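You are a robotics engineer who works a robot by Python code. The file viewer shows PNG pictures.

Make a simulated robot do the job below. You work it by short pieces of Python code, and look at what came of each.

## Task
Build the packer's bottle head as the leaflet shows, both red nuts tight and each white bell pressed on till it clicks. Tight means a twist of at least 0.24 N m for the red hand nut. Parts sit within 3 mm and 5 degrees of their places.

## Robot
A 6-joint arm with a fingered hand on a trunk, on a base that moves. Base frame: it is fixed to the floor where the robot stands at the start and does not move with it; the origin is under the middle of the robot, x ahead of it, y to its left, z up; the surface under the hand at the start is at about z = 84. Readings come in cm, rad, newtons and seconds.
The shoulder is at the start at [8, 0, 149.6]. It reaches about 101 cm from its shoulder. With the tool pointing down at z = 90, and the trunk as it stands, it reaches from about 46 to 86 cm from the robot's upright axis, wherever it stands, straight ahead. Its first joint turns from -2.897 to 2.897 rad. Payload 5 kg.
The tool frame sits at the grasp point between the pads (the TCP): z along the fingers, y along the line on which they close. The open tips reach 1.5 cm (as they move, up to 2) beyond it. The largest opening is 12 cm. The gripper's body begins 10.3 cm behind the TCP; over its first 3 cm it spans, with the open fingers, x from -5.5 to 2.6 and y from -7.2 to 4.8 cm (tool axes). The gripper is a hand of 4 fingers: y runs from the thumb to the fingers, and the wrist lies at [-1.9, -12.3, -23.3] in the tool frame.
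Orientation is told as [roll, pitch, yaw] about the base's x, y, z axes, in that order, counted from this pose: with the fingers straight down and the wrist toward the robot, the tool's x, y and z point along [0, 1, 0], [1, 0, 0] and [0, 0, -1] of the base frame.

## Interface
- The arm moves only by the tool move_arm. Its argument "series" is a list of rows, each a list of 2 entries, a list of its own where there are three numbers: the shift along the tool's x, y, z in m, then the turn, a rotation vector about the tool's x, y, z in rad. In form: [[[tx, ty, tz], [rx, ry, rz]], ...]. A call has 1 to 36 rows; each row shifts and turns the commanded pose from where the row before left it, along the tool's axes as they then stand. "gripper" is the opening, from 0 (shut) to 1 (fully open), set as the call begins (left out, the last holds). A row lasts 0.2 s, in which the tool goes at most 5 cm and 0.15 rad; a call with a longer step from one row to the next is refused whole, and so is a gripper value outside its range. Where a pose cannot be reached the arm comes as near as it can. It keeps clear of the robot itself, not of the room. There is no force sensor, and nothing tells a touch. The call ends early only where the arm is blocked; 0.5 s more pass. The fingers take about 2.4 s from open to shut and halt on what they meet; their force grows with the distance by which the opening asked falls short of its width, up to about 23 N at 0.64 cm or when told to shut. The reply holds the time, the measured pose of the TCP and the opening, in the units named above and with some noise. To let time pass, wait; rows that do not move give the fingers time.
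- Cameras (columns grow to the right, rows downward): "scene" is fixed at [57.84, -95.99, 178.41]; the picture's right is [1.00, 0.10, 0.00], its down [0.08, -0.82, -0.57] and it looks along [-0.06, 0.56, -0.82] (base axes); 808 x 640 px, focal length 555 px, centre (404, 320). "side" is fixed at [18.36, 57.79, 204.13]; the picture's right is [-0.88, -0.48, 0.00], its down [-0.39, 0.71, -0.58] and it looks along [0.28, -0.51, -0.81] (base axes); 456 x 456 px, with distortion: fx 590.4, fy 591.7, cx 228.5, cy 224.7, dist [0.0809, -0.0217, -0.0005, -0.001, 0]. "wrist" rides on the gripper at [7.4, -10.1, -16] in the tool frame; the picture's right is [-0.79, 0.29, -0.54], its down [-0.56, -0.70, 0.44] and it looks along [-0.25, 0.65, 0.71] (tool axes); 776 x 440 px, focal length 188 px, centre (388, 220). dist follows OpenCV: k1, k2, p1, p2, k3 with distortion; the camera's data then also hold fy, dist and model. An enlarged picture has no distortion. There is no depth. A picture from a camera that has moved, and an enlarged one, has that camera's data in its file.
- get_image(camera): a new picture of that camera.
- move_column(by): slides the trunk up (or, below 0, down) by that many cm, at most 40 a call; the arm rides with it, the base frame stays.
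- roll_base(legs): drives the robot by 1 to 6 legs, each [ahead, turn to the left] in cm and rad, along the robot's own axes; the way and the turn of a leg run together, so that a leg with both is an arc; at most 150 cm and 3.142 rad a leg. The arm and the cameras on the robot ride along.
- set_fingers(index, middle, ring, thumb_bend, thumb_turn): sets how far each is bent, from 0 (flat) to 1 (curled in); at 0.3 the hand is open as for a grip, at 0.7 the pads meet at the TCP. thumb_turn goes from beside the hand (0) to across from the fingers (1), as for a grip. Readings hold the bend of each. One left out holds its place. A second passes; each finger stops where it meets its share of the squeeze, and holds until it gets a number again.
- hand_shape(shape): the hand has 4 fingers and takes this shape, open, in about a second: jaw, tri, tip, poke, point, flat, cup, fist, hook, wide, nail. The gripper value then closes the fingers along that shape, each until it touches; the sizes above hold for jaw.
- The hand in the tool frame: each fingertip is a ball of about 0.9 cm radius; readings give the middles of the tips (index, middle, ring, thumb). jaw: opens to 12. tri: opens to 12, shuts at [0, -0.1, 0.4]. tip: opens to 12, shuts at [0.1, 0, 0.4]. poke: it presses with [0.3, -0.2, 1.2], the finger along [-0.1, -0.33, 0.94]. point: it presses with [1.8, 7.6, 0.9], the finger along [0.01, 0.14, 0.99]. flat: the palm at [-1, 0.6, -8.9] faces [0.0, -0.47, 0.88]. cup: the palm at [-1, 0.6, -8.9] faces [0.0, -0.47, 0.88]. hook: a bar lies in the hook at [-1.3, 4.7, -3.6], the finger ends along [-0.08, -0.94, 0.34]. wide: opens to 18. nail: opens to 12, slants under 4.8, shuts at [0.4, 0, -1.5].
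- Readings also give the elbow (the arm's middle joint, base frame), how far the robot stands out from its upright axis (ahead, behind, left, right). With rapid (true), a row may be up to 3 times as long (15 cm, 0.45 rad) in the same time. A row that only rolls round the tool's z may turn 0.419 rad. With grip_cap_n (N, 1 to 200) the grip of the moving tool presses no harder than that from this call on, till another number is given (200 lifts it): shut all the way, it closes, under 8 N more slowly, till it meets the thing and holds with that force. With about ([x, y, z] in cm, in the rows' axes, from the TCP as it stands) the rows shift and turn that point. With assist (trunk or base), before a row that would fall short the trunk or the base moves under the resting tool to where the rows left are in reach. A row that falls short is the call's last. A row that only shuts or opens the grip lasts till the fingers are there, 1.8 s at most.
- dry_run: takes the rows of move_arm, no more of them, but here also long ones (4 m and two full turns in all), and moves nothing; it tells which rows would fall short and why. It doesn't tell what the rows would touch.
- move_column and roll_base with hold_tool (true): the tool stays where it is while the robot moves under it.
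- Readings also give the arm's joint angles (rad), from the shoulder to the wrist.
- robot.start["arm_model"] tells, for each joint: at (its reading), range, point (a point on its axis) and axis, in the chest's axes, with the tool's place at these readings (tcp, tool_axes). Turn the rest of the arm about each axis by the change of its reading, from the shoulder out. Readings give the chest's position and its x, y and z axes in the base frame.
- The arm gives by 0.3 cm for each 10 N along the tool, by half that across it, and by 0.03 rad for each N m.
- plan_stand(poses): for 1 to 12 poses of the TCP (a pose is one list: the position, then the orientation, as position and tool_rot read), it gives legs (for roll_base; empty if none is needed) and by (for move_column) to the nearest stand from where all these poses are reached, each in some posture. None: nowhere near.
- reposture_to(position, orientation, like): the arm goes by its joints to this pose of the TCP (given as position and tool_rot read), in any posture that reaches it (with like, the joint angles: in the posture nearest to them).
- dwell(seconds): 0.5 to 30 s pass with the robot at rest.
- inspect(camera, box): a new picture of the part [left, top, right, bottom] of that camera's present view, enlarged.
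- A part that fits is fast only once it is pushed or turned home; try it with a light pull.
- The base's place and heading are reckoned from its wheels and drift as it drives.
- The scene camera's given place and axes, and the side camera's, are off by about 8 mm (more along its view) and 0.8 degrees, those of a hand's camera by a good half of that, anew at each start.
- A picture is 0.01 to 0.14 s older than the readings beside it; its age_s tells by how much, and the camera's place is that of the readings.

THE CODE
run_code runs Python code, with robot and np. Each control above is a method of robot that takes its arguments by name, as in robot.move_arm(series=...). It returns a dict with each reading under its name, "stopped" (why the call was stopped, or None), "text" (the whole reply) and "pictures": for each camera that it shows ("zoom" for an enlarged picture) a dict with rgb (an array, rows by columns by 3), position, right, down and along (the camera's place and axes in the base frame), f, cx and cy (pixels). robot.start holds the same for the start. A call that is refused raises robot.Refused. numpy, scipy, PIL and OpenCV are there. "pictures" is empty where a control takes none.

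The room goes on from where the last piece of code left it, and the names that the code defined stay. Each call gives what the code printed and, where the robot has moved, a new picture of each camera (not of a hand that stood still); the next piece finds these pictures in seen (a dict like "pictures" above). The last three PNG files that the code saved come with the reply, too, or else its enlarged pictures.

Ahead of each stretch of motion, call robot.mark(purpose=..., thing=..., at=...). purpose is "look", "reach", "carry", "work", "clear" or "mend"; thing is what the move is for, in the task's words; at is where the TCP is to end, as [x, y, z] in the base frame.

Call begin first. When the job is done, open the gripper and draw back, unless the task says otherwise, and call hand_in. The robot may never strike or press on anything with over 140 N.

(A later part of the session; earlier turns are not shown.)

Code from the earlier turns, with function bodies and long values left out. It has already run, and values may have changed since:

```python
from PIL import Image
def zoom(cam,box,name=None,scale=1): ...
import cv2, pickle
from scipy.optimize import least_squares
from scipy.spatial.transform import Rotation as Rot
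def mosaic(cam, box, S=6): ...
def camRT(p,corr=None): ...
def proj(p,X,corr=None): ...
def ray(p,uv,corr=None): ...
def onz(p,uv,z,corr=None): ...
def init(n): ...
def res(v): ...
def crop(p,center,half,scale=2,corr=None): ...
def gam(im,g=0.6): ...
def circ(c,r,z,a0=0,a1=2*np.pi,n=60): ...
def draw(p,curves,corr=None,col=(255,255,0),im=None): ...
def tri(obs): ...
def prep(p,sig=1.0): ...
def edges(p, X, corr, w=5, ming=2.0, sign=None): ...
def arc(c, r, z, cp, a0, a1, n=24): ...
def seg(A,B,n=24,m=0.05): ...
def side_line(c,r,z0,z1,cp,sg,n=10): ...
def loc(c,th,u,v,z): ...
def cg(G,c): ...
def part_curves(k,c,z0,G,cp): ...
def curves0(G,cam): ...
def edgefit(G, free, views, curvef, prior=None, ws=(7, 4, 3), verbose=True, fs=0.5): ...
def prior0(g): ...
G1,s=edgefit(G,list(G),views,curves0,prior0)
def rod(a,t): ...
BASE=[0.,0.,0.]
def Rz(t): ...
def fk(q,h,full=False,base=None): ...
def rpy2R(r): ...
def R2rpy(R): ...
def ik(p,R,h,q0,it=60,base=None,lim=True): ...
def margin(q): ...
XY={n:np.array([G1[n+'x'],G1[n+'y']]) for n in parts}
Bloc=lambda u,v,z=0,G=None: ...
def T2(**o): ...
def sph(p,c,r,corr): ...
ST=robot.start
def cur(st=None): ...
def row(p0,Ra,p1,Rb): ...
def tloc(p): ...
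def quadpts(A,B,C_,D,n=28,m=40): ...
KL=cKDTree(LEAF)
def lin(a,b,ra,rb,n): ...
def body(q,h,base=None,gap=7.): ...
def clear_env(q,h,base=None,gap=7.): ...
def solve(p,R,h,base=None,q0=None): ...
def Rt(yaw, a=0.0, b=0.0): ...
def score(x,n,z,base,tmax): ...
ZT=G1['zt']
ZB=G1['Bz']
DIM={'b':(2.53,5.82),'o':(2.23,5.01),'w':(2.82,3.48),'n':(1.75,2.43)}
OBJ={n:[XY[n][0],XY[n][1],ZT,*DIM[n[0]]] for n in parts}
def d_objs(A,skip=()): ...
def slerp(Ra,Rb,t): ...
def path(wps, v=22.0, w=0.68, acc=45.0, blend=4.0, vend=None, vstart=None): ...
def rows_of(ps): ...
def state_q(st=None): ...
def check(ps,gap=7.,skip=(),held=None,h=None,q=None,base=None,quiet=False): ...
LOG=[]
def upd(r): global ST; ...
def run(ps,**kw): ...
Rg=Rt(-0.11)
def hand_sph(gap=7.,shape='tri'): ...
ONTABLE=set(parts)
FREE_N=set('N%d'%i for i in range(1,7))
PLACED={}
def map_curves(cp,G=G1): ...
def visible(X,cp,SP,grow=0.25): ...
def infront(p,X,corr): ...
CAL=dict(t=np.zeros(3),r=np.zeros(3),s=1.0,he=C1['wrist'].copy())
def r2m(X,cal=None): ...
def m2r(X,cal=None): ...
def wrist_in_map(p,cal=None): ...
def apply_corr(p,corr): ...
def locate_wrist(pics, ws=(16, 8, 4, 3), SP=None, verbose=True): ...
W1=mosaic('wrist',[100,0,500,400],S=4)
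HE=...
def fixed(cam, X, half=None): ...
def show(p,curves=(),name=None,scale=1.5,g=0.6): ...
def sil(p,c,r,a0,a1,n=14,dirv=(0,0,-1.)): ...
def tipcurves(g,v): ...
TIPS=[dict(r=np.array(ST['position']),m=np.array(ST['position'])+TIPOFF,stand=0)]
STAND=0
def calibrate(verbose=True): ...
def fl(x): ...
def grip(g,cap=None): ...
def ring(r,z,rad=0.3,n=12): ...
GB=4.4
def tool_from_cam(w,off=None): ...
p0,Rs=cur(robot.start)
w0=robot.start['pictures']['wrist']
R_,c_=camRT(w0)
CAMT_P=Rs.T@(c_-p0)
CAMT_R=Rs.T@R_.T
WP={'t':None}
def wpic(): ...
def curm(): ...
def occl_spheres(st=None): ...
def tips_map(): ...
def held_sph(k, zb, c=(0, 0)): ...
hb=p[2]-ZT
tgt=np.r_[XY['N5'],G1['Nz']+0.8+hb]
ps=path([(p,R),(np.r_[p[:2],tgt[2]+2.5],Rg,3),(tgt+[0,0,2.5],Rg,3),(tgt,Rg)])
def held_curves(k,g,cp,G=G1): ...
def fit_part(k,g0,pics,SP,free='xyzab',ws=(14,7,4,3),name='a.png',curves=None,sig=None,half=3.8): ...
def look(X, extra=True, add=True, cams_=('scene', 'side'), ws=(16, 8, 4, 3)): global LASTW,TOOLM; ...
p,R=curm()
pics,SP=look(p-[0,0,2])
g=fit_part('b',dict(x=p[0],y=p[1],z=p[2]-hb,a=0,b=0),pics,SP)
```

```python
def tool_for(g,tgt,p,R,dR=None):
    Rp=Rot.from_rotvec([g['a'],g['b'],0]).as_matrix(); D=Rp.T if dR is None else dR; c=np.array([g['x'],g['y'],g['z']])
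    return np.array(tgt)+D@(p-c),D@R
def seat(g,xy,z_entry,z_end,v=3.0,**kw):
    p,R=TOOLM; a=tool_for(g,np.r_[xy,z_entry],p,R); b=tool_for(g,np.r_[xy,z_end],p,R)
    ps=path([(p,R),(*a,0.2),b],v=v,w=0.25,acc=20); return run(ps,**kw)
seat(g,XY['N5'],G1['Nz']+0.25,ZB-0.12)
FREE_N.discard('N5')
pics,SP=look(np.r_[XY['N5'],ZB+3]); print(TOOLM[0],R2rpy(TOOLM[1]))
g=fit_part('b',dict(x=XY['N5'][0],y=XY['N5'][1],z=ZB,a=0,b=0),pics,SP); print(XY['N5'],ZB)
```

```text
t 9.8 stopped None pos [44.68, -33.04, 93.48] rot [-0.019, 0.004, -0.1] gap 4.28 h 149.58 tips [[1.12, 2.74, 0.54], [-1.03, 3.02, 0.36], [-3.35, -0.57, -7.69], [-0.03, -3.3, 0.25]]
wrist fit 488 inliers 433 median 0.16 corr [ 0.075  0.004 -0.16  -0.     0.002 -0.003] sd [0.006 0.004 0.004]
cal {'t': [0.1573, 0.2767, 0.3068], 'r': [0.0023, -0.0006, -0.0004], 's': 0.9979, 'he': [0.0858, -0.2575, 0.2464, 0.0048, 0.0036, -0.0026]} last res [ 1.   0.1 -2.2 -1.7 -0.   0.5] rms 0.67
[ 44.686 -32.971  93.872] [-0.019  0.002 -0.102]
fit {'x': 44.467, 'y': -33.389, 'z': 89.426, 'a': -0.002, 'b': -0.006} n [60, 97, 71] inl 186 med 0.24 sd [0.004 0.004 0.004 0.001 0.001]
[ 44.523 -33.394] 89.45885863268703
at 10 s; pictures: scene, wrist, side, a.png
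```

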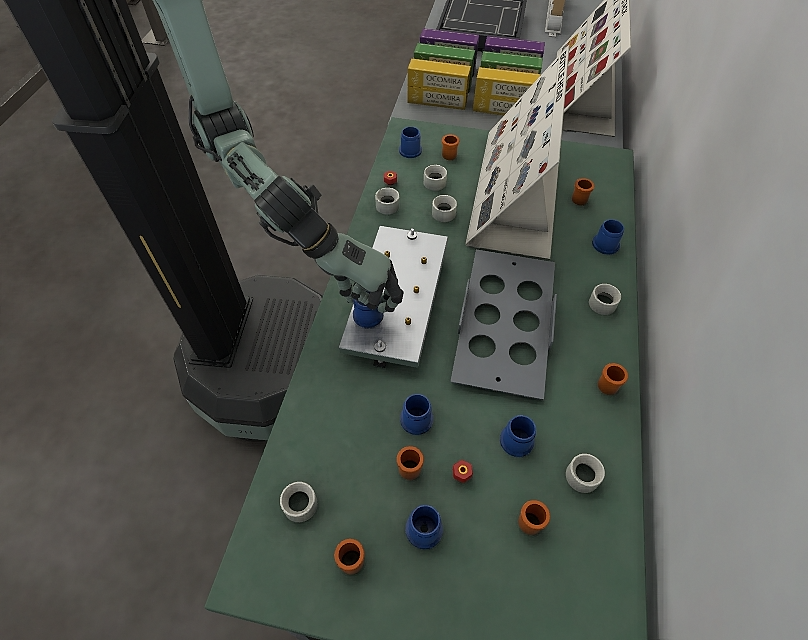

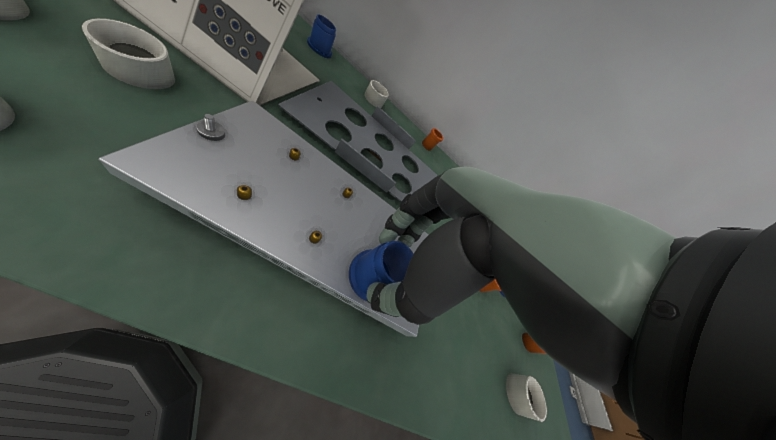

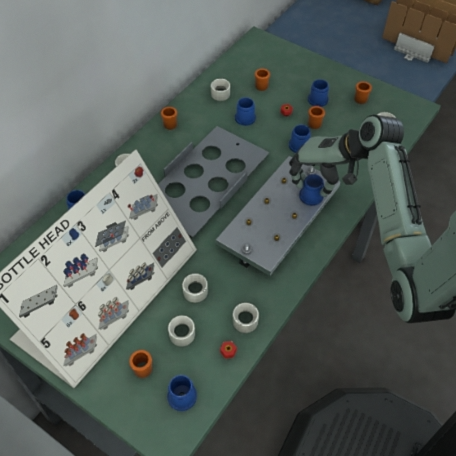

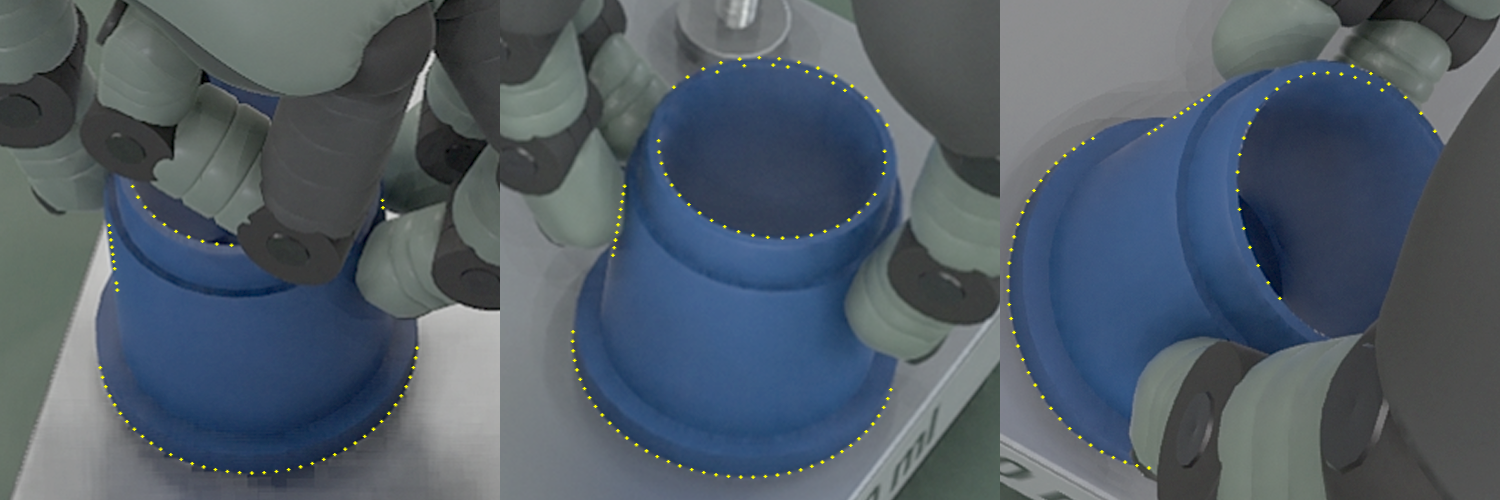

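```python
CM=TOOLM
_run=run
def run(ps,**kw):
    global CM
    r=_run(ps,**kw); CM=ps[-1]
    if r['stopped']: raise RuntimeError('stopped: '+str(r['stopped']))
    return r
_look=look
def look(X,setcm=True,**kw):
    global CM
    out=_look(X,**kw)
    print('tool',TOOLM[0],R2rpy(TOOLM[1]),'cmd-tool',CM[0]-TOOLM[0],Rot.from_matrix(CM[1]@TOOLM[1].T).as_rotvec())
    if setcm: CM=TOOLM
    return out
def base_map():
    return BASE
def ok(ps,minc=0.6,allow=(),**kw):
    q,ee,mm,worst=check([(m2r(p),R) for p,R in ps] if False else ps,**kw)
    bad={a:b for a,b in worst.items() if b[0]<minc and a not in allow}
    assert ee<0.05 and mm>0.06 and not bad,(ee,mm,bad)
    return q
def placed(k,N,z0,name=None):
    PLACED[k+N]=(k,XY[N].copy(),z0); OBJ[k+N]=[*XY[N],z0,*DIM[k]]; FREE_N.discard(N)
def fetch_path(n,yaw,hz,via=(),up=4.0,tilt=(0,0),over=2.6):
    p,R=CM; Rn=Rt(yaw,*tilt); tgt=np.r_[XY[n],ZT+hz]; top=ZT+DIM[n[0]][1]+1.5
    wps=[(p,R),(p+[0,0,up+2],R,2.5)]+list(via)+[(np.r_[XY[n],top+over+1.0],Rn,over),(tgt,Rn)]
    return path(wps,vend=(9,1.0))
def take(n):
    ONTABLE.discard(n); OBJ.pop(n,None)
def carry_path(N,yaw,zt,zfly,via=(),off=(0,0),tilt=(0,0),over=2.5):
    p,R=CM; Rn=Rt(yaw,*tilt); tgt=np.r_[XY[N],zt]-Rn@np.r_[off,0]
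    return path([(p,R),(np.r_[p[:2],zfly],R,3.5)]+list(via)+[(np.r_[tgt[:2],max(zfly,zt+over)],Rn,over),(tgt,Rn)])
placed('b','N5',ZB)
ps=fetch_path('b2',-0.11,GB,up=3.2); ok(ps,gap=7.0)
robot.mark(purpose='clear',thing='blue housing',at=fl(m2r(CM[0]+[0,0,4])))
grip(0.58)
robot.mark(purpose='reach',thing='blue housing',at=fl(m2r(ps[-1][0])))
run(ps); grip(0.0,10); take('b2')
ps=carry_path('N3',-0.11,G1['Nz']+0.8+GB,ZB+5.82+1.5+GB); ok(ps,gap=4.4,held=held_sph('b',GB))
robot.mark(purpose='carry',thing='blue housing',at=fl(m2r(np.r_[XY['N3'],ZB+GB])))
run(ps)
p=CM[0]; pics,SP=look(p-[0,0,2]); p=CM[0]
g=fit_part('b',dict(x=p[0],y=p[1],z=p[2]-GB,a=0,b=0),pics,SP); print(XY['N3'])
```

```text
rows 10 ik err 0.00 margin 0.46 dq 0.25 q [ 0.98  0.77  0.58  0.58 -0.99 -1.11] [('bN5', (0.8, 0)), ('b2', (0.9, 9)), ('base', (2.9, 0)), ('table', (2.9, 10)), ('o1', (4.2, 10))]
t 11.4 stopped None pos [44.5, -33.27, 93.58] rot [-0.019, 0.006, -0.101] gap 6.93 h 149.58 tips [[1.16, 4.35, 0.47], [-1.15, 4.42, 0.53], [-3.31, -0.85, -6.52], [0.05, -4.5, 0.29]]
t 14.1 stopped None pos [55.82, -52.39, 88.58] rot [-0.007, 0.001, -0.104] gap 6.94 h 149.58 tips [[1.16, 4.35, 0.47], [-1.15, 4.42, 0.53], [-3.29, -0.72, -6.5], [0.05, -4.5, 0.29]]
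t 16.0 stopped None pos [55.82, -52.36, 88.54] rot [-0.007, 0.001, -0.104] gap 4.3 h 149.58 tips [[1.13, 2.8, 0.49], [-1.15, 3.06, 0.46], [-3.31, -0.82, -7.1], [-0.03, -3.25, 0.33]]
rows 13 ik err 0.00 margin 0.39 dq 0.21 q [ 0.81 -0.01  2.    0.4  -1.47 -0.63] [('held-bN5', (1.5, 9)), ('held-base', (2.0, 13)), ('table', (2.9, 0)), ('bN5', (4.0, 13)), ('o1', (4.2, 0))]
t 19.2 stopped None pos [45.48, -25.74, 95.69] rot [-0.002, 0.001, -0.105] gap 4.21 h 149.58 tips [[1.13, 2.8, 0.49], [-1.15, 3.06, 0.46], [-3.31, -0.56, -7.81], [0.01, -3.4, 0.39]]
wrist fit 518 inliers 454 median 0.18 corr [ 0.017  0.103 -0.07  -0.002  0.001 -0.002] sd [0.008 0.005 0.004]
cal {'t': [0.0933, 0.2765, 0.3131], 'r': [0.0023, -0.0009, 0.0018], 's': 0.9972, 'he': [0.0874, -0.2942, 0.2357, 0.006, 0.0031, -0.0045]} last res [ 1.2  0.5 -0.1 -1.2  0.7  0. ] rms 0.71
tool [ 45.471 -25.458  95.936] [-0.001 -0.    -0.106] cmd-tool [-0.062 -0.026 -0.095] [ 0.001  0.    -0.004]
fit {'x': 45.212, 'y': -25.558, 'z': 91.497, 'a': 0.01, 'b': 0.0} n [61, 95, 74] inl 194 med 0.20 sd [0.003 0.004 0.004 0.001 0.001]
[ 45.409 -25.483]
at 19 s; pictures: scene, wrist, side, a.png
```

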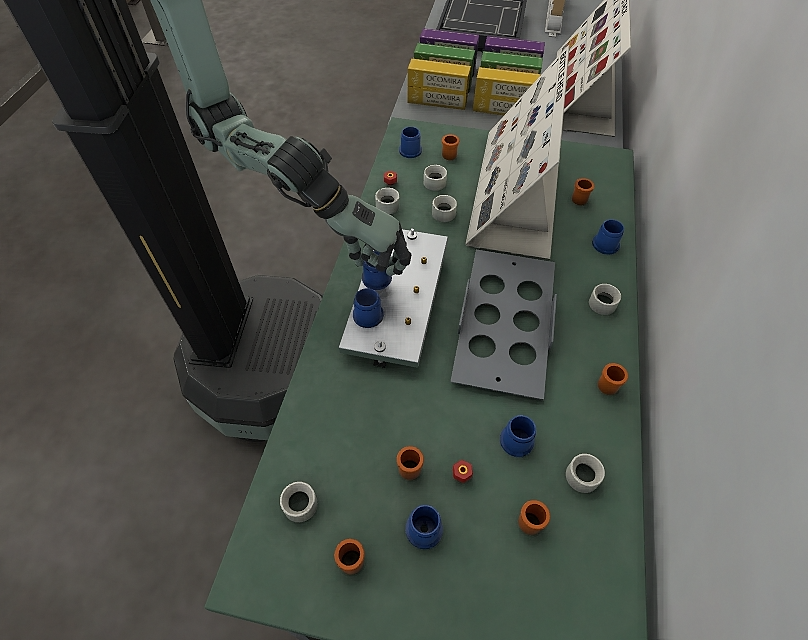

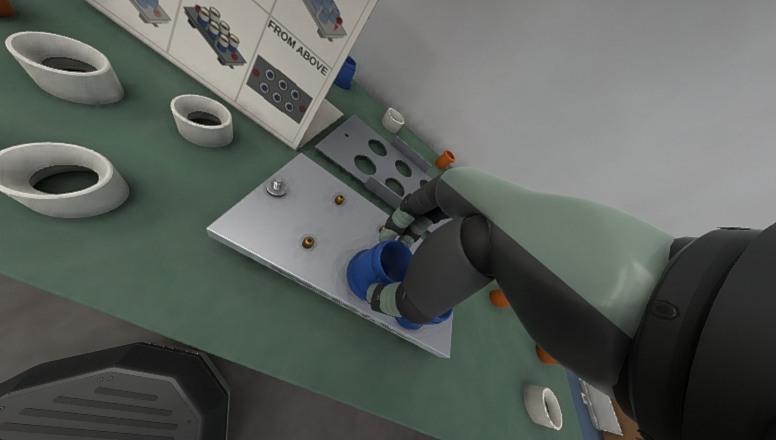

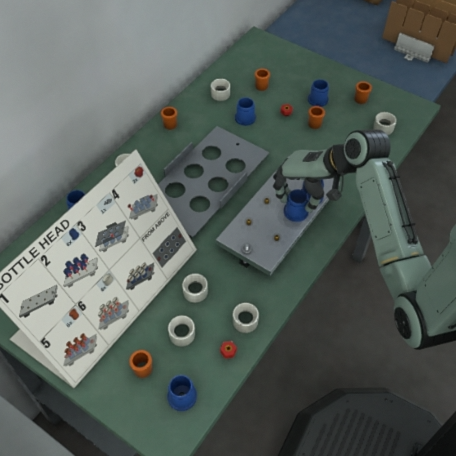

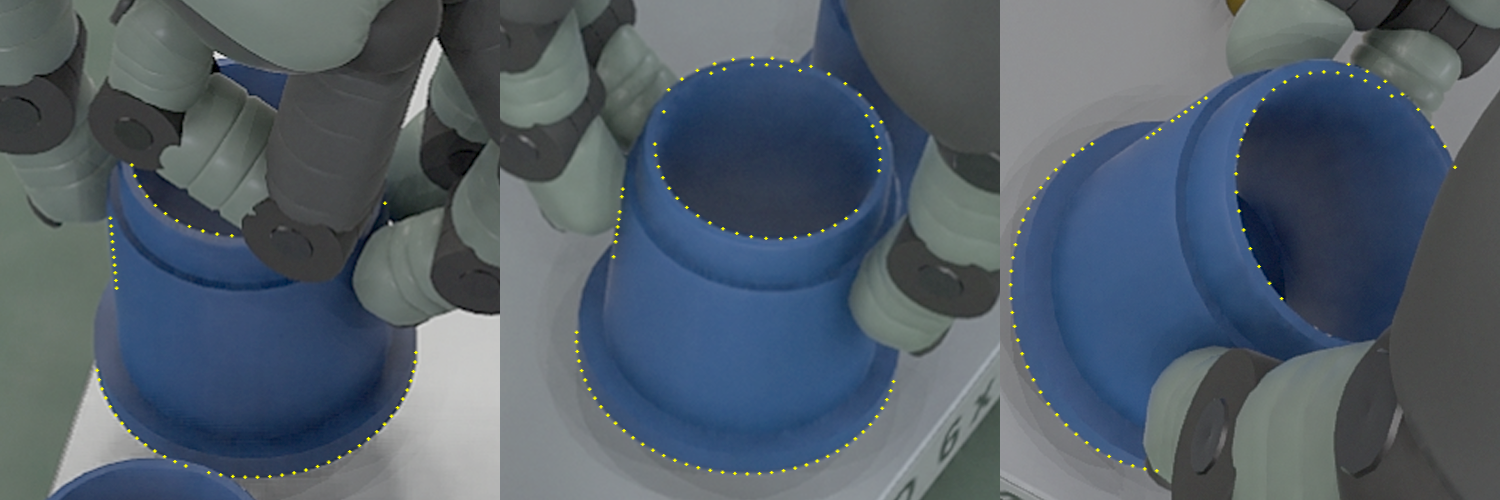

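```python
def verify(k,N,z0,name='a.png'):
    FREE_N.discard(N)
    pics,SP=look(np.r_[XY[N],z0+DIM[k][1]/2],setcm=False)
    g=fit_part(k,dict(x=XY[N][0],y=XY[N][1],z=z0,a=0,b=0),pics,SP,name=name)
    print('OFF',N,np.round([g['x']-XY[N][0],g['y']-XY[N][1],g['z']-z0],3),'tilt deg %.2f'%np.degrees(np.hypot(g['a'],g['b']))); return g
def measure(k,hz,N,name='b.png'):
    p=CM[0]; pics,SP=look(p+[0,0,DIM[k][1]/2-hz]); p,R=CM
    g=fit_part(k,dict(x=p[0],y=p[1],z=p[2]-hz,a=0,b=0),pics,SP,name=name)
    print('target',XY[N],'in tool',R.T@(np.array([g['x'],g['y'],g['z']])-p)); return g
seat(g,XY['N3'],G1['Nz']+0.25,ZB-0.1); gv=verify('b','N3',ZB)
```

```text
t 20.3 stopped None pos [45.59, -25.7, 93.53] rot [-0.011, -0.001, -0.107] gap 4.22 h 149.58 tips [[1.13, 2.8, 0.49], [-1.2, 3.01, 0.51], [-3.31, -0.56, -7.81], [0.01, -3.4, 0.39]]
wrist fit 494 inliers 426 median 0.18 corr [0.06  0.001 0.085 0.001 0.001 0.001] sd [0.007 0.005 0.004]
cal {'t': [0.127, 0.252, 0.3032], 'r': [0.0019, -0.0007, 0.0003], 's': 0.9968, 'he': [0.1027, -0.2721, 0.2219, 0.0051, 0.0041, -0.0037]} last res [-0.6  1.1  0.4 -0.1 -0.9 -0.1] rms 0.73
tool [ 45.614 -25.384  93.825] [-0.01  -0.003 -0.107] cmd-tool [ 0.052  0.045 -0.028] [-0.001  0.001  0.001]
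fit {'x': 45.363, 'y': -25.516, 'z': 89.389, 'a': 0.001, 'b': -0.002} n [48, 93, 74] inl 185 med 0.24 sd [0.004 0.004 0.005 0.001 0.001]
OFF N3 [-0.046 -0.032 -0.07 ] tilt deg 0.10
at 20 s; pictures: scene, wrist, side, a.png
```

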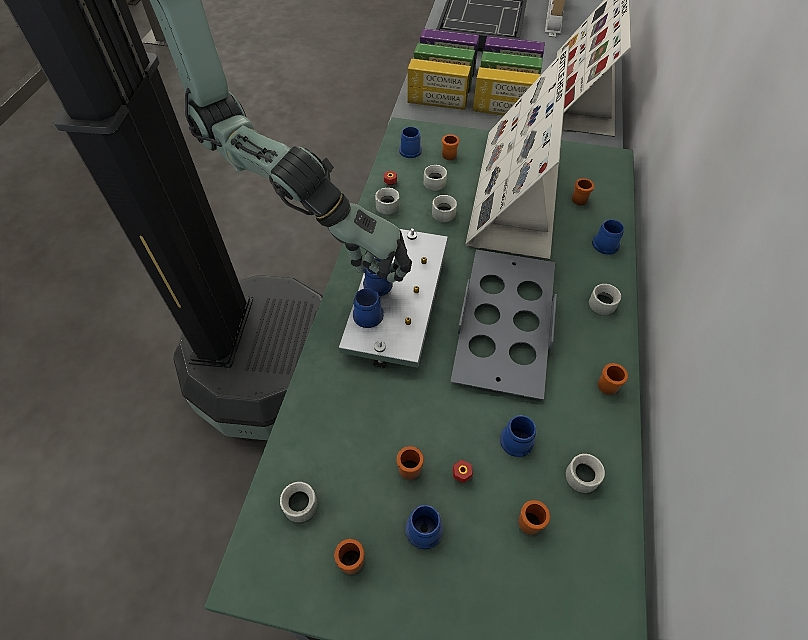

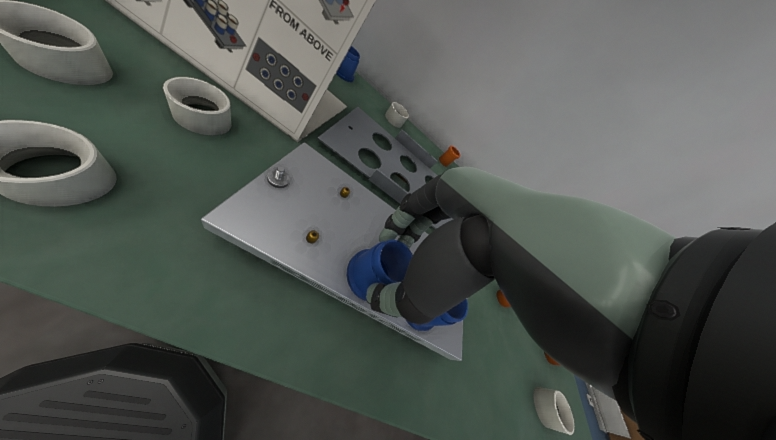

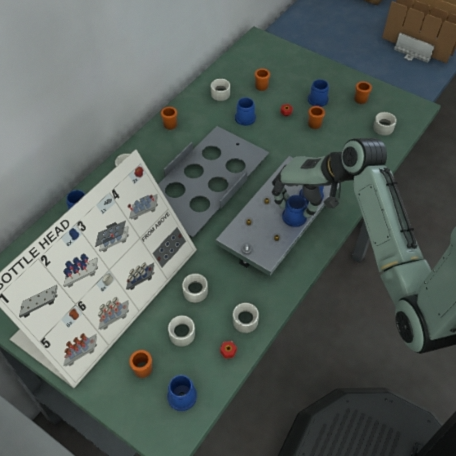

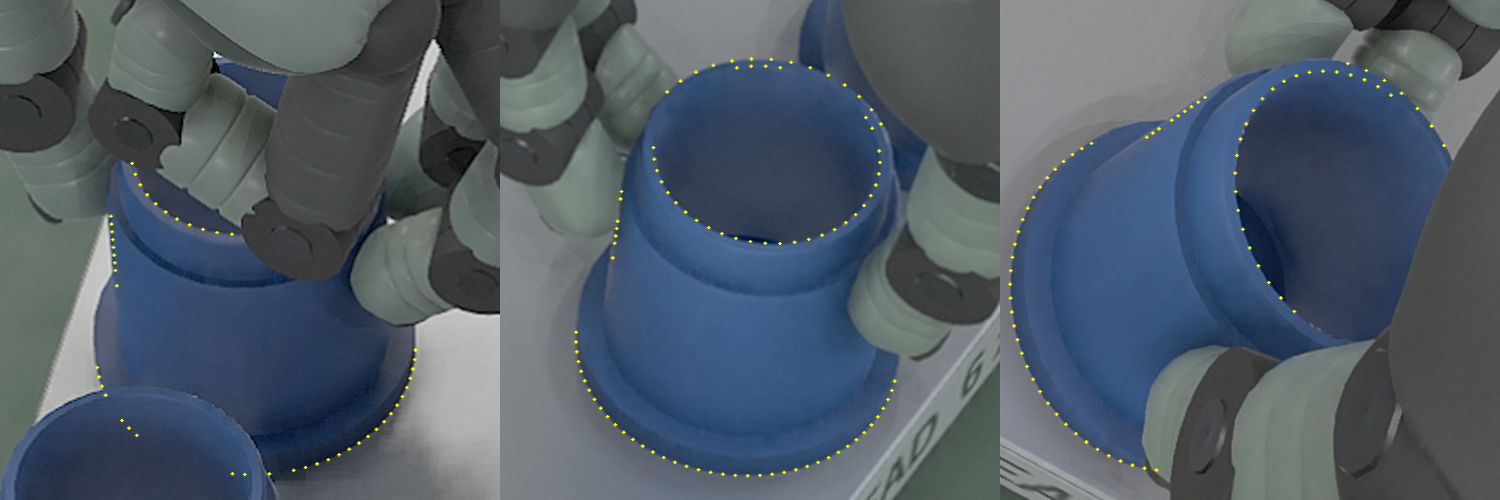

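```python
ZB=89.41
def dry(ps,frm=None):
    pp=list(ps)
    if frm is not None: pp=list(frm)+pp[1:]
    if len(pp)>36: idx=np.unique(np.linspace(0,len(pp)-1,36).round().astype(int)); pp=[pp[i] for i in idx]
    t=robot.dry_run(series=rows_of(pp))['text'].split('\n')[0]; print('dry:',t); return t.startswith('every')
OFFB=np.array([-0.05,-0.2])
def fetch_path(n,yaw,hz,via=(),up=4.0,tilt=(0,0),over=2.6,off=OFFB,start=None):
    p,R=start or CM; Rn=Rt(yaw,*tilt); tgt=np.r_[XY[n],ZT+hz]-Rn@np.r_[off,0]; top=ZT+DIM[n[0]][1]+1.5
    wps=([(p,R),(p+[0,0,up+2],R,2.5)] if up else [(p,R)])+list(via)+[(np.r_[tgt[:2],top+over+1.0],Rn,over),(tgt,Rn)]
    return path(wps,vend=(9,1.0))
def release(thing,g=0.58):
    robot.mark(purpose='clear',thing=thing,at=fl(m2r(CM[0]+[0,0,4]))); grip(g)
def go(ps,purpose,thing,at=None,**kw):
    robot.mark(purpose=purpose,thing=thing,at=fl(m2r(ps[-1][0] if at is None else at))); return run(ps,**kw)
placed('b','N3',ZB)
ps=fetch_path('b5',0.2,GB,up=3.2,via=[(np.array([50,0,98.5]),Rt(0.05),15)]); ok(ps,gap=7.0); assert dry(ps)
release('blue housing'); go(ps,'reach','blue housing'); grip(0.0,10); take('b5')
ps=carry_path('N1',-0.11,G1['Nz']+0.8+GB,ZB+4+GB,via=[(np.array([50,0,98.5]),Rt(0.05),15)],off=OFFB); ok(ps,gap=4.4,held=held_sph('b',GB)); assert dry(ps)
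go(ps,'carry','blue housing',np.r_[XY['N1'],ZB+GB])
g=measure('b',GB,'N1')
```

```text
rows 16 ik err 0.00 margin 0.34 dq 0.14 q [-0.62 -0.09  1.88 -0.27 -1.19  0.44] [('bN3', (0.7, 1)), ('b5', (0.7, 15)), ('o5', (1.8, 16)), ('bN5', (2.7, 0)), ('base', (2.8, 0))]
dry: every row is in reach
t 21.8 stopped None pos [45.47, -25.56, 93.42] rot [-0.011, -0.001, -0.107] gap 6.98 h 149.58 tips [[1.15, 4.37, 0.49], [-1.26, 4.39, 0.54], [-3.25, -0.8, -6.57], [0.0, -4.53, 0.42]]
t 25.4 stopped None pos [47.37, 23.78, 88.41] rot [0.001, 0.006, 0.197] gap 7.0 h 149.58 tips [[1.15, 4.37, 0.49], [-1.26, 4.39, 0.54], [-3.24, -0.92, -6.51], [0.0, -4.53, 0.42]]
t 27.3 stopped None pos [47.37, 23.78, 88.38] rot [0.001, 0.006, 0.197] gap 4.31 h 149.58 tips [[1.1, 2.96, 0.47], [-1.13, 2.93, 0.34], [-3.26, -0.79, -7.19], [-0.03, -3.42, 0.38]]
rows 14 ik err 0.00 margin 0.34 dq 0.13 q [ 0.61 -0.11  2.11  0.3  -1.42 -0.46] [('held-base', (2.0, 14)), ('held-S1', (2.4, 11)), ('held-bN3', (2.5, 14)), ('o5', (2.9, 0)), ('table', (2.9, 0))]
dry: every row is in reach
t 30.6 stopped None pos [46.28, -17.73, 95.39] rot [-0.002, 0.003, -0.109] gap 4.3 h 149.57 tips [[1.1, 2.96, 0.47], [-1.13, 2.93, 0.34], [-3.38, -0.47, -7.79], [-0.03, -3.42, 0.38]]
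wrist fit 442 inliers 374 median 0.22 corr [-0.04  -0.139  0.025  0.     0.001  0.002] sd [0.008 0.007 0.004]
cal {'t': [0.1706, 0.2649, 0.3072], 'r': [0.0023, -0.0004, -0.0011], 's': 0.9977, 'he': [0.0914, -0.2419, 0.2331, 0.0043, 0.0043, -0.0022]} last res [-1.4 -1.3 -0.3  0.4 -0.9 -1.1] rms 0.80
tool [ 46.391 -17.594  95.827] [-0.004  0.003 -0.11 ] cmd-tool [0.108 0.049 0.014] [ 0.004 -0.004  0.   ]
fit {'x': 46.153, 'y': -17.521, 'z': 91.572, 'a': -0.015, 'b': 0.003} n [54, 106, 82] inl 174 med 0.49 sd [0.005 0.005 0.005 0.001 0.001]
target [ 46.295 -17.573] in tool [ 0.065 -0.231  4.256]
at 31 s; pictures: scene, wrist, side, b.png
```

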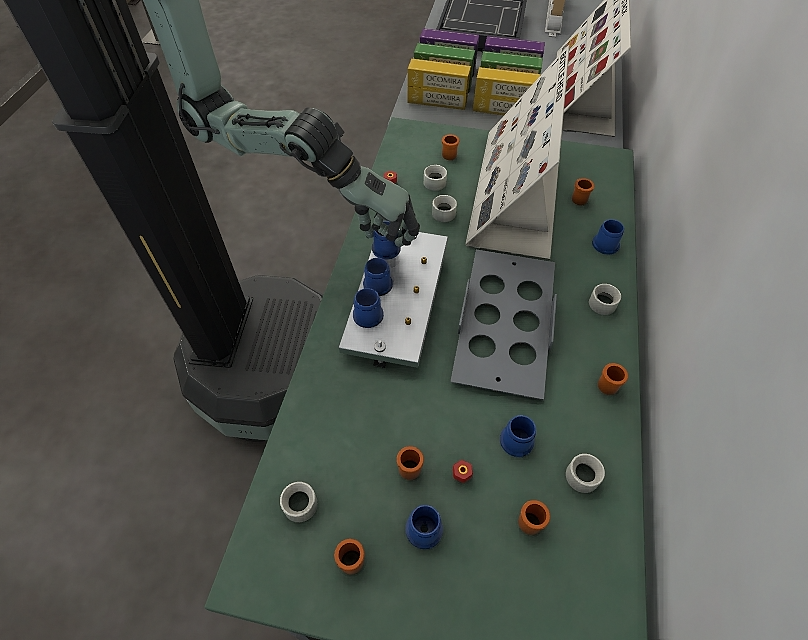

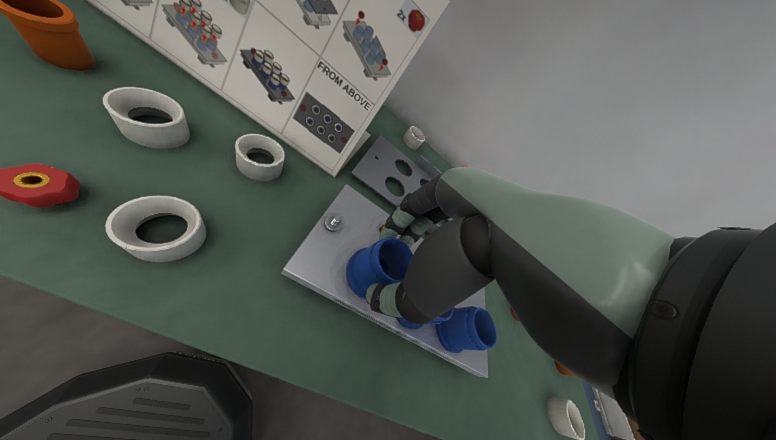

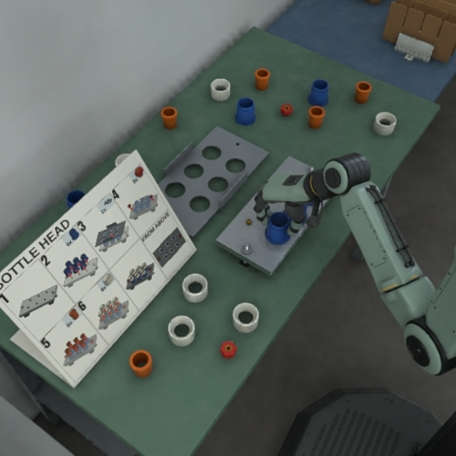

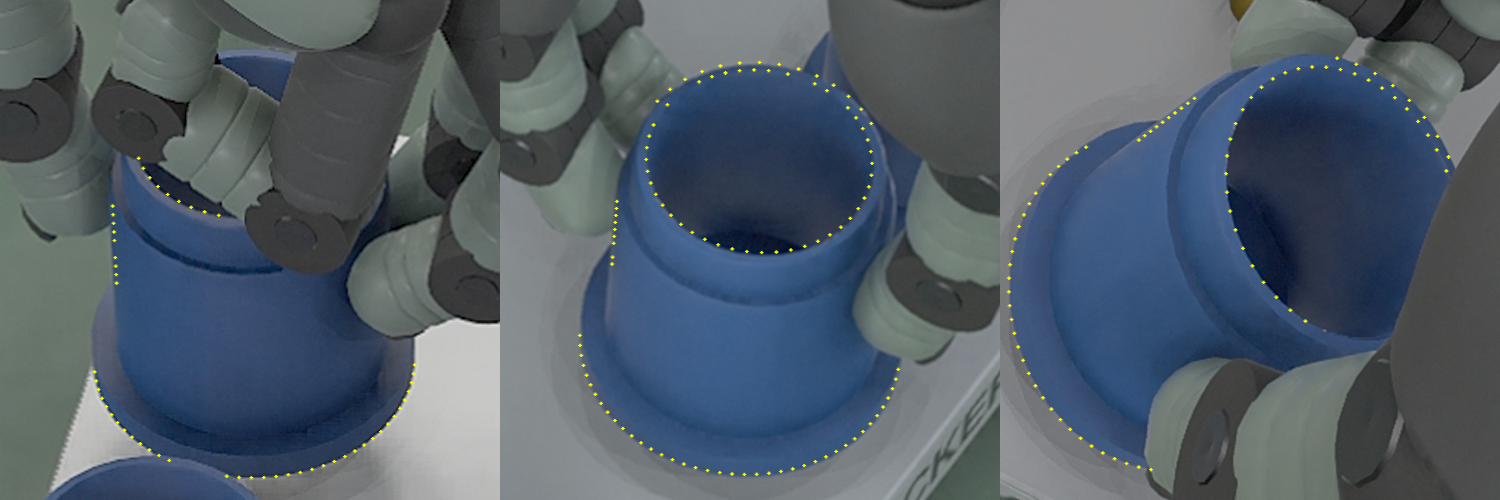

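```python
seat(g,XY['N1'],G1['Nz']+0.25,ZB-0.08); gv=verify('b','N1',ZB)
def clear_env(q,h,base=None,gap=7.):
    arm,hand=body(q,h,base,gap); A=np.vstack([arm,hand])
    leaf=(KL.query(A[:,:3])[0]-A[:,3]).min(); wall=(67.3-tloc(A)[:,0]-A[:,3]).min()
    over=tloc(arm)[:,0]+arm[:,3]>0; tab=(arm[over,2]-arm[over,3]-84.4).min() if over.any() else 99
    return leaf,wall,tab
def scan(n,z,base,h,yaws,gap=7.,tilt=(0,0),skip=()):
    out=[]
    for yaw in yaws:
        q,e=solve(np.r_[XY[n],z],Rt(yaw,*tilt),h,base)
        if e>0.02: out.append('%.1f:X'%yaw); continue
        arm,hand=body(q,h,base,gap); d=d_objs(np.vstack([arm,hand]),skip=(n,'base','plate')+tuple(skip)); c=clear_env(q,h,base,gap)
        out.append('%.1f:m%.2f q2=%.2f L%.1f W%.1f O%.1f'%(yaw,margin(q),q[1],min(c[0],9),min(c[1],9),min(min(d.values()),9)))
    print(n,'h',h,' | '.join(out))
placed('b','N1',ZB)
for Bs in ([23.8,-2.4,-0.2],[23.4,-4.7,-0.4]):
    print(Bs)
    for h in (149.6,156):
        scan('b6',ZT+GB,Bs,h,[1.0,1.2,1.4,1.6]); scan('o6',ZT+4.6,Bs,h,[1.4,1.6,1.7,1.8,1.9])
    for n in ('b3','b4'): scan(n,ZT+GB,Bs,149.6,[-1.2,-0.9,-0.6,-0.3])
    for n in ('N2','N4','N6'): scan(n,ZB+GB,Bs,149.6,[-1.7,-0.9,-0.6,-0.11,0.4,0.7])
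```

```text
t 31.9 stopped None pos [46.59, -17.94, 93.36] rot [0.009, 0.003, -0.115] gap 4.24 h 149.57 tips [[1.25, 2.91, 0.49], [-1.06, 2.88, 0.51], [-3.38, -0.47, -7.79], [-0.05, -3.48, 0.23]]
wrist fit 410 inliers 351 median 0.20 corr [-0.106  0.118 -0.1   -0.001 -0.001  0.   ] sd [0.008 0.007 0.004]
cal {'t': [0.1335, 0.2942, 0.3043], 'r': [0.0022, -0.0007, 0.0006], 's': 0.9982, 'he': [0.0898, -0.2611, 0.2597, 0.0052, 0.0036, -0.0033]} last res [ 2.5 -0.8  0.5  0.4  0.8 -0.1] rms 0.86
tool [ 46.571 -17.726  93.686] [ 0.011  0.    -0.117] cmd-tool [-0.049  0.014 -0.102] [0.    0.002 0.007]
fit {'x': 46.372, 'y': -17.574, 'z': 89.425, 'a': 0.006, 'b': -0.001} n [42, 91, 78] inl 171 med 0.28 sd [0.004 0.004 0.005 0.001 0.001]
OFF N1 [ 0.077 -0.001  0.015] tilt deg 0.34
[23.8, -2.4, -0.2]
b6 h 149.6 1.0:m0.70 q2=0.58 L-1.0 W2.3 O8.2 | 1.2:m0.64 q2=0.68 L-0.2 W2.5 O7.4 | 1.4:m0.43 q2=0.83 L2.1 W1.4 O6.7 | 1.6:X
o6 h 149.6 1.4:m0.56 q2=0.54 L-3.4 W7.9 O7.2 | 1.6:m0.50 q2=0.63 L-2.0 W5.4 O6.6 | 1.7:m0.48 q2=0.68 L-1.6 W4.3 O6.4 | 1.8:m0.47 q2=0.74 L-0.7 W3.1 O6.3 | 1.9:m0.47 q2=0.82 L0.7 W2.1 O6.2
b6 h 156 1.0:m0.54 q2=0.67 L1.2 W2.3 O8.2 | 1.2:X | 1.4:X | 1.6:X
o6 h 156 1.4:m0.67 q2=0.61 L-0.7 W7.9 O7.2 | 1.6:m0.36 q2=0.77 L1.7 W5.4 O6.6 | 1.7:X | 1.8:X | 1.9:X
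b3 h 149.6 -1.2:m0.97 q2=0.40 L9.0 W9.0 O4.8 | -0.9:m1.01 q2=0.40 L9.0 W9.0 O4.0 | -0.6:m0.99 q2=0.44 L9.0 W9.0 O3.9 | -0.3:m0.91 q2=0.51 L9.0 W9.0 O3.9
b4 h 149.6 -1.2:m0.82 q2=0.63 L9.0 W9.0 O2.2 | -0.9:m0.72 q2=0.68 L9.0 W9.0 O2.7 | -0.6:m0.45 q2=0.82 L9.0 W9.0 O3.8 | -0.3:X
N2 h 149.6 -1.7:m0.16 q2=-0.37 L9.0 W9.0 O2.5 | -0.9:m0.19 q2=-0.59 L9.0 W9.0 O2.1 | -0.6:m0.19 q2=-0.59 L9.0 W9.0 O0.7 | -0.1:m0.24 q2=-0.49 L9.0 W9.0 O-0.6 | 0.4:m0.24 q2=-0.32 L9.0 W9.0 O0.8 | 0.7:m0.06 q2=-0.23 L9.0 W9.0 O2.2
N4 h 149.6 -1.7:m0.33 q2=-0.34 L9.0 W9.0 O2.5 | -0.9:m0.25 q2=-0.47 L9.0 W9.0 O2.1 | -0.6:m0.27 q2=-0.44 L9.0 W9.0 O0.7 | -0.1:m0.35 q2=-0.31 L9.0 W9.0 O-0.6 | 0.4:m0.13 q2=-0.15 L9.0 W9.0 O0.8 | 0.7:X
N6 h 149.6 -1.7:m0.40 q2=-0.24 L9.0 W9.0 O2.4 | -0.9:m0.35 q2=-0.31 L9.0 W9.0 O2.1 | -0.6:m0.39 q2=-0.26 L9.0 W9.0 O0.7 | -0.1:m0.36 q2=-0.12 L9.0 W9.0 O-0.6 | 0.4:m0.08 q2=0.03 L9.0 W9.0 O0.8 | 0.7:X
[23.4, -4.7, -0.4]
b6 h 149.6 1.0:m0.74 q2=0.59 L-0.3 W2.3 O8.2 | 1.2:m0.69 q2=0.69 L0.6 W2.5 O7.4 | 1.4:m0.39 q2=0.85 L2.8 W1.4 O6.7 | 1.6:X
o6 h 149.6 1.4:m0.62 q2=0.58 L-3.1 W7.9 O7.2 | 1.6:m0.57 q2=0.68 L-1.5 W5.4 O6.6 | 1.7:m0.55 q2=0.74 L-0.9 W4.3 O6.4 | 1.8:m0.47 q2=0.81 L0.3 W3.1 O6.3 | 1.9:X
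b6 h 156 1.0:m0.51 q2=0.69 L1.7 W2.3 O8.2 | 1.2:X | 1.4:X | 1.6:X
o6 h 156 1.4:m0.57 q2=0.66 L-0.1 W7.9 O7.2 | 1.6:X | 1.7:X | 1.8:X | 1.9:X
b3 h 149.6 -1.2:m0.92 q2=0.34 L9.0 W9.0 O4.8 | -0.9:m0.98 q2=0.34 L9.0 W9.0 O4.0 | -0.6:m0.96 q2=0.36 L9.0 W9.0 O3.9 | -0.3:m0.88 q2=0.43 L9.0 W9.0 O3.9
b4 h 149.6 -1.2:m1.02 q2=0.51 L9.0 W9.0 O2.2 | -0.9:m0.96 q2=0.55 L9.0 W9.0 O2.7 | -0.6:m0.81 q2=0.64 L9.0 W9.0 O3.8 | -0.3:m0.50 q2=0.80 L9.0 W9.0 O5.2
N2 h 149.6 -1.7:m0.06 q2=-0.35 L9.0 W9.0 O2.5 | -0.9:m0.19 q2=-0.59 L9.0 W9.0 O2.1 | -0.6:m0.17 q2=-0.63 L9.0 W9.0 O0.7 | -0.1:m0.20 q2=-0.56 L9.0 W9.0 O-0.6 | 0.4:m0.29 q2=-0.39 L9.0 W9.0 O0.8 | 0.7:m0.14 q2=-0.29 L9.0 W9.0 O2.2
N4 h 149.6 -1.7:m0.26 q2=-0.35 L9.0 W9.0 O2.5 | -0.9:m0.22 q2=-0.53 L9.0 W9.0 O2.1 | -0.6:m0.23 q2=-0.51 L9.0 W9.0 O0.7 | -0.1:m0.30 q2=-0.39 L9.0 W9.0 O-0.6 | 0.4:m0.18 q2=-0.23 L9.0 W9.0 O0.8 | 0.7:m0.02 q2=-0.14 L9.0 W9.0 O2.2
N6 h 149.6 -1.7:m0.37 q2=-0.29 L9.0 W9.0 O2.4 | -0.9:m0.30 q2=-0.38 L9.0 W9.0 O2.1 | -0.6:m0.33 q2=-0.34 L9.0 W9.0 O0.7 | -0.1:m0.40 q2=-0.21 L9.0 W9.0 O-0.6 | 0.4:m0.11 q2=-0.05 L9.0 W9.0 O0.8 | 0.7:X
at 32 s; pictures: scene, wrist, side, a.png
```

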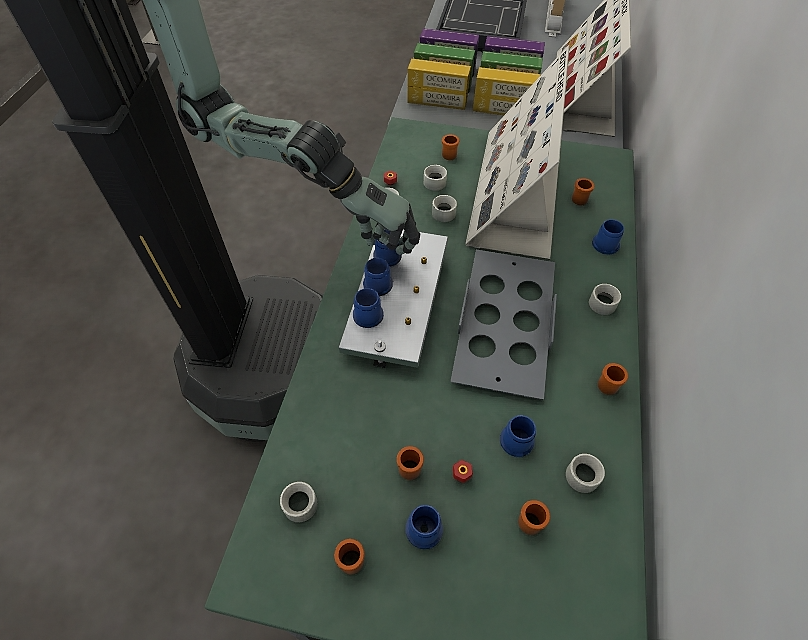

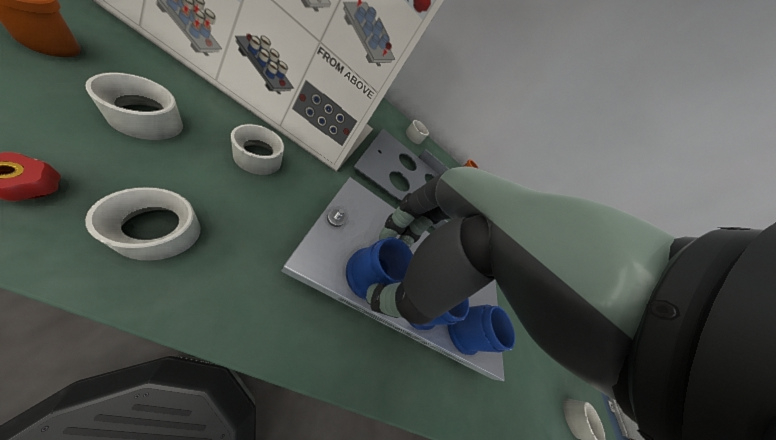

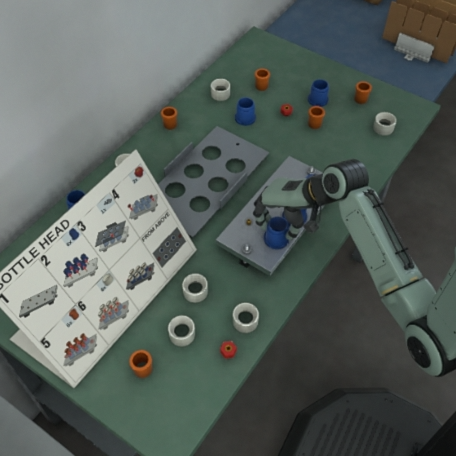

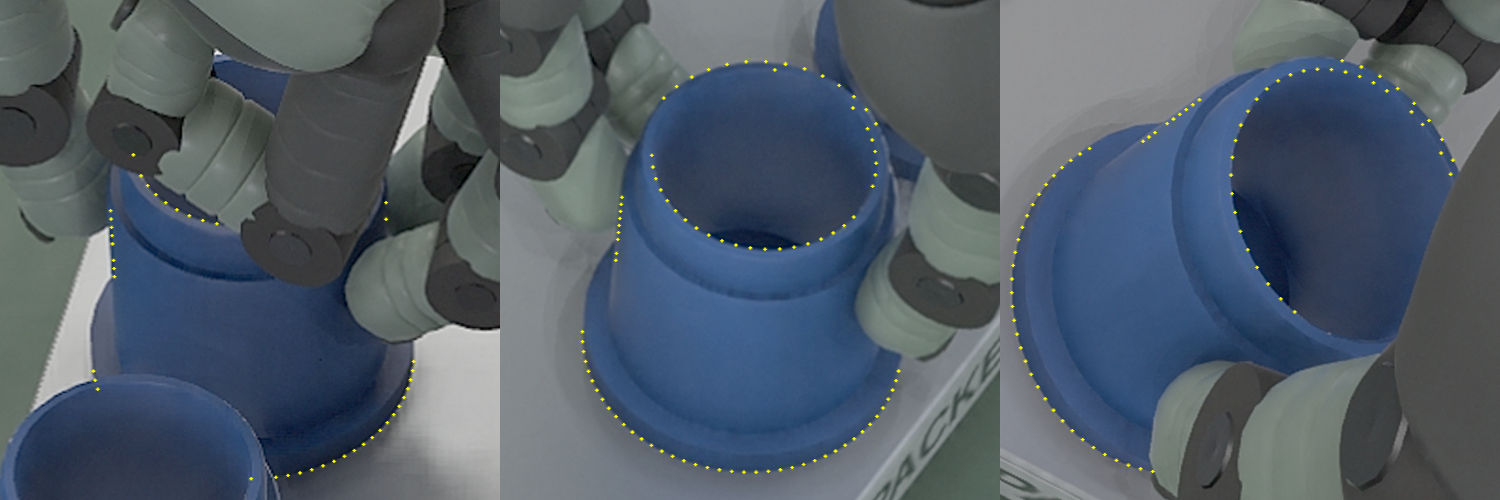

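```python
q,h=state_q(); arm,hand=body(q,h,gap=4.3)
a=fixed('scene',r2m(arm[13,:3]),half=130); show(a,[sph(a,r2m(s[:3]),s[3],None) for s in arm[8::2]]+[sph(a,r2m(arm[-1,:3]),6.2,None)],'a.png',1.3)
b=fixed('side',r2m(arm[13,:3]),half=130); show(b,[sph(b,r2m(s[:3]),s[3],None) for s in arm[8::2]]+[sph(b,r2m(arm[-1,:3]),6.2,None)],'b.png',2.2)
p,R=cur()
def drytxt(pp,RR):
    mid=np.array([55,-10,100.]); ps=path([(p,R),(mid,slerp(R,RR,.5),0),(pp,RR)],v=60,w=2)
    return robot.dry_run(series=rows_of(ps))['text'].split('\n')[0]
for az in (0,-0.4,-0.7,-1.0,-1.3):
    for r_ in (38,35,32,29,26,23,20):
        pp=np.array([8+r_*np.cos(az),r_*np.sin(az),92]); RR=Rt(az); t=drytxt(pp,RR)
        qq,e=solve(pp,RR,h); el=fk(qq,h,True)[2][2]
        if not t.startswith('every'): print(az,r_,'elbow',el,np.round(qq,2),t[:150]); break
    else: print(az,'all ok',el)
```

```text
0 35 elbow [ -2.995   0.978 110.207] [ 0.09 -0.37  2.2   0.06 -1.19 -0.09] would fall short: row 7, 8 (row 7: the arm would meet the robot's body; short by 2.7 cm and 0.017 rad; the last pose is in reach with the trunk moved 
-0.4 38 elbow [  0.963   3.651 109.462] [ 0.48 -0.29  2.15  0.05 -1.21 -0.08] would fall short: row 8 (row 8: the arm would meet the robot's body; short by 0.6 cm and 0.0 rad; the last pose is in reach with the trunk moved by -5
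-0.7 35 elbow [  0.208   7.818 110.201] [ 0.79 -0.37  2.2   0.06 -1.19 -0.09] would fall short: row 7, 8, 9 (row 7: the arm would meet the robot's body; short by 3.2 cm and 0.035 rad; the last pose is in reach with the trunk mov
-1.0 35 elbow [  2.856   9.765 110.199] [ 1.09 -0.37  2.2   0.06 -1.19 -0.09] would fall short: row 7, 8, 9, 10 (row 7: the arm would meet the robot's body; short by 5.8 cm and 0.07 rad; another posture of the arm reaches the la
-1.3 38 elbow [  6.456   7.775 109.46 ] [ 1.38 -0.29  2.14  0.05 -1.21 -0.08] would fall short: row 7, 8, 9, 10, 11, 12 (row 7: the arm would meet the robot's body; short by 0.5 cm and 0.0 rad; another posture of the arm reaches
at 32 s; pictures: scene, wrist, side, a.png, b.png
```

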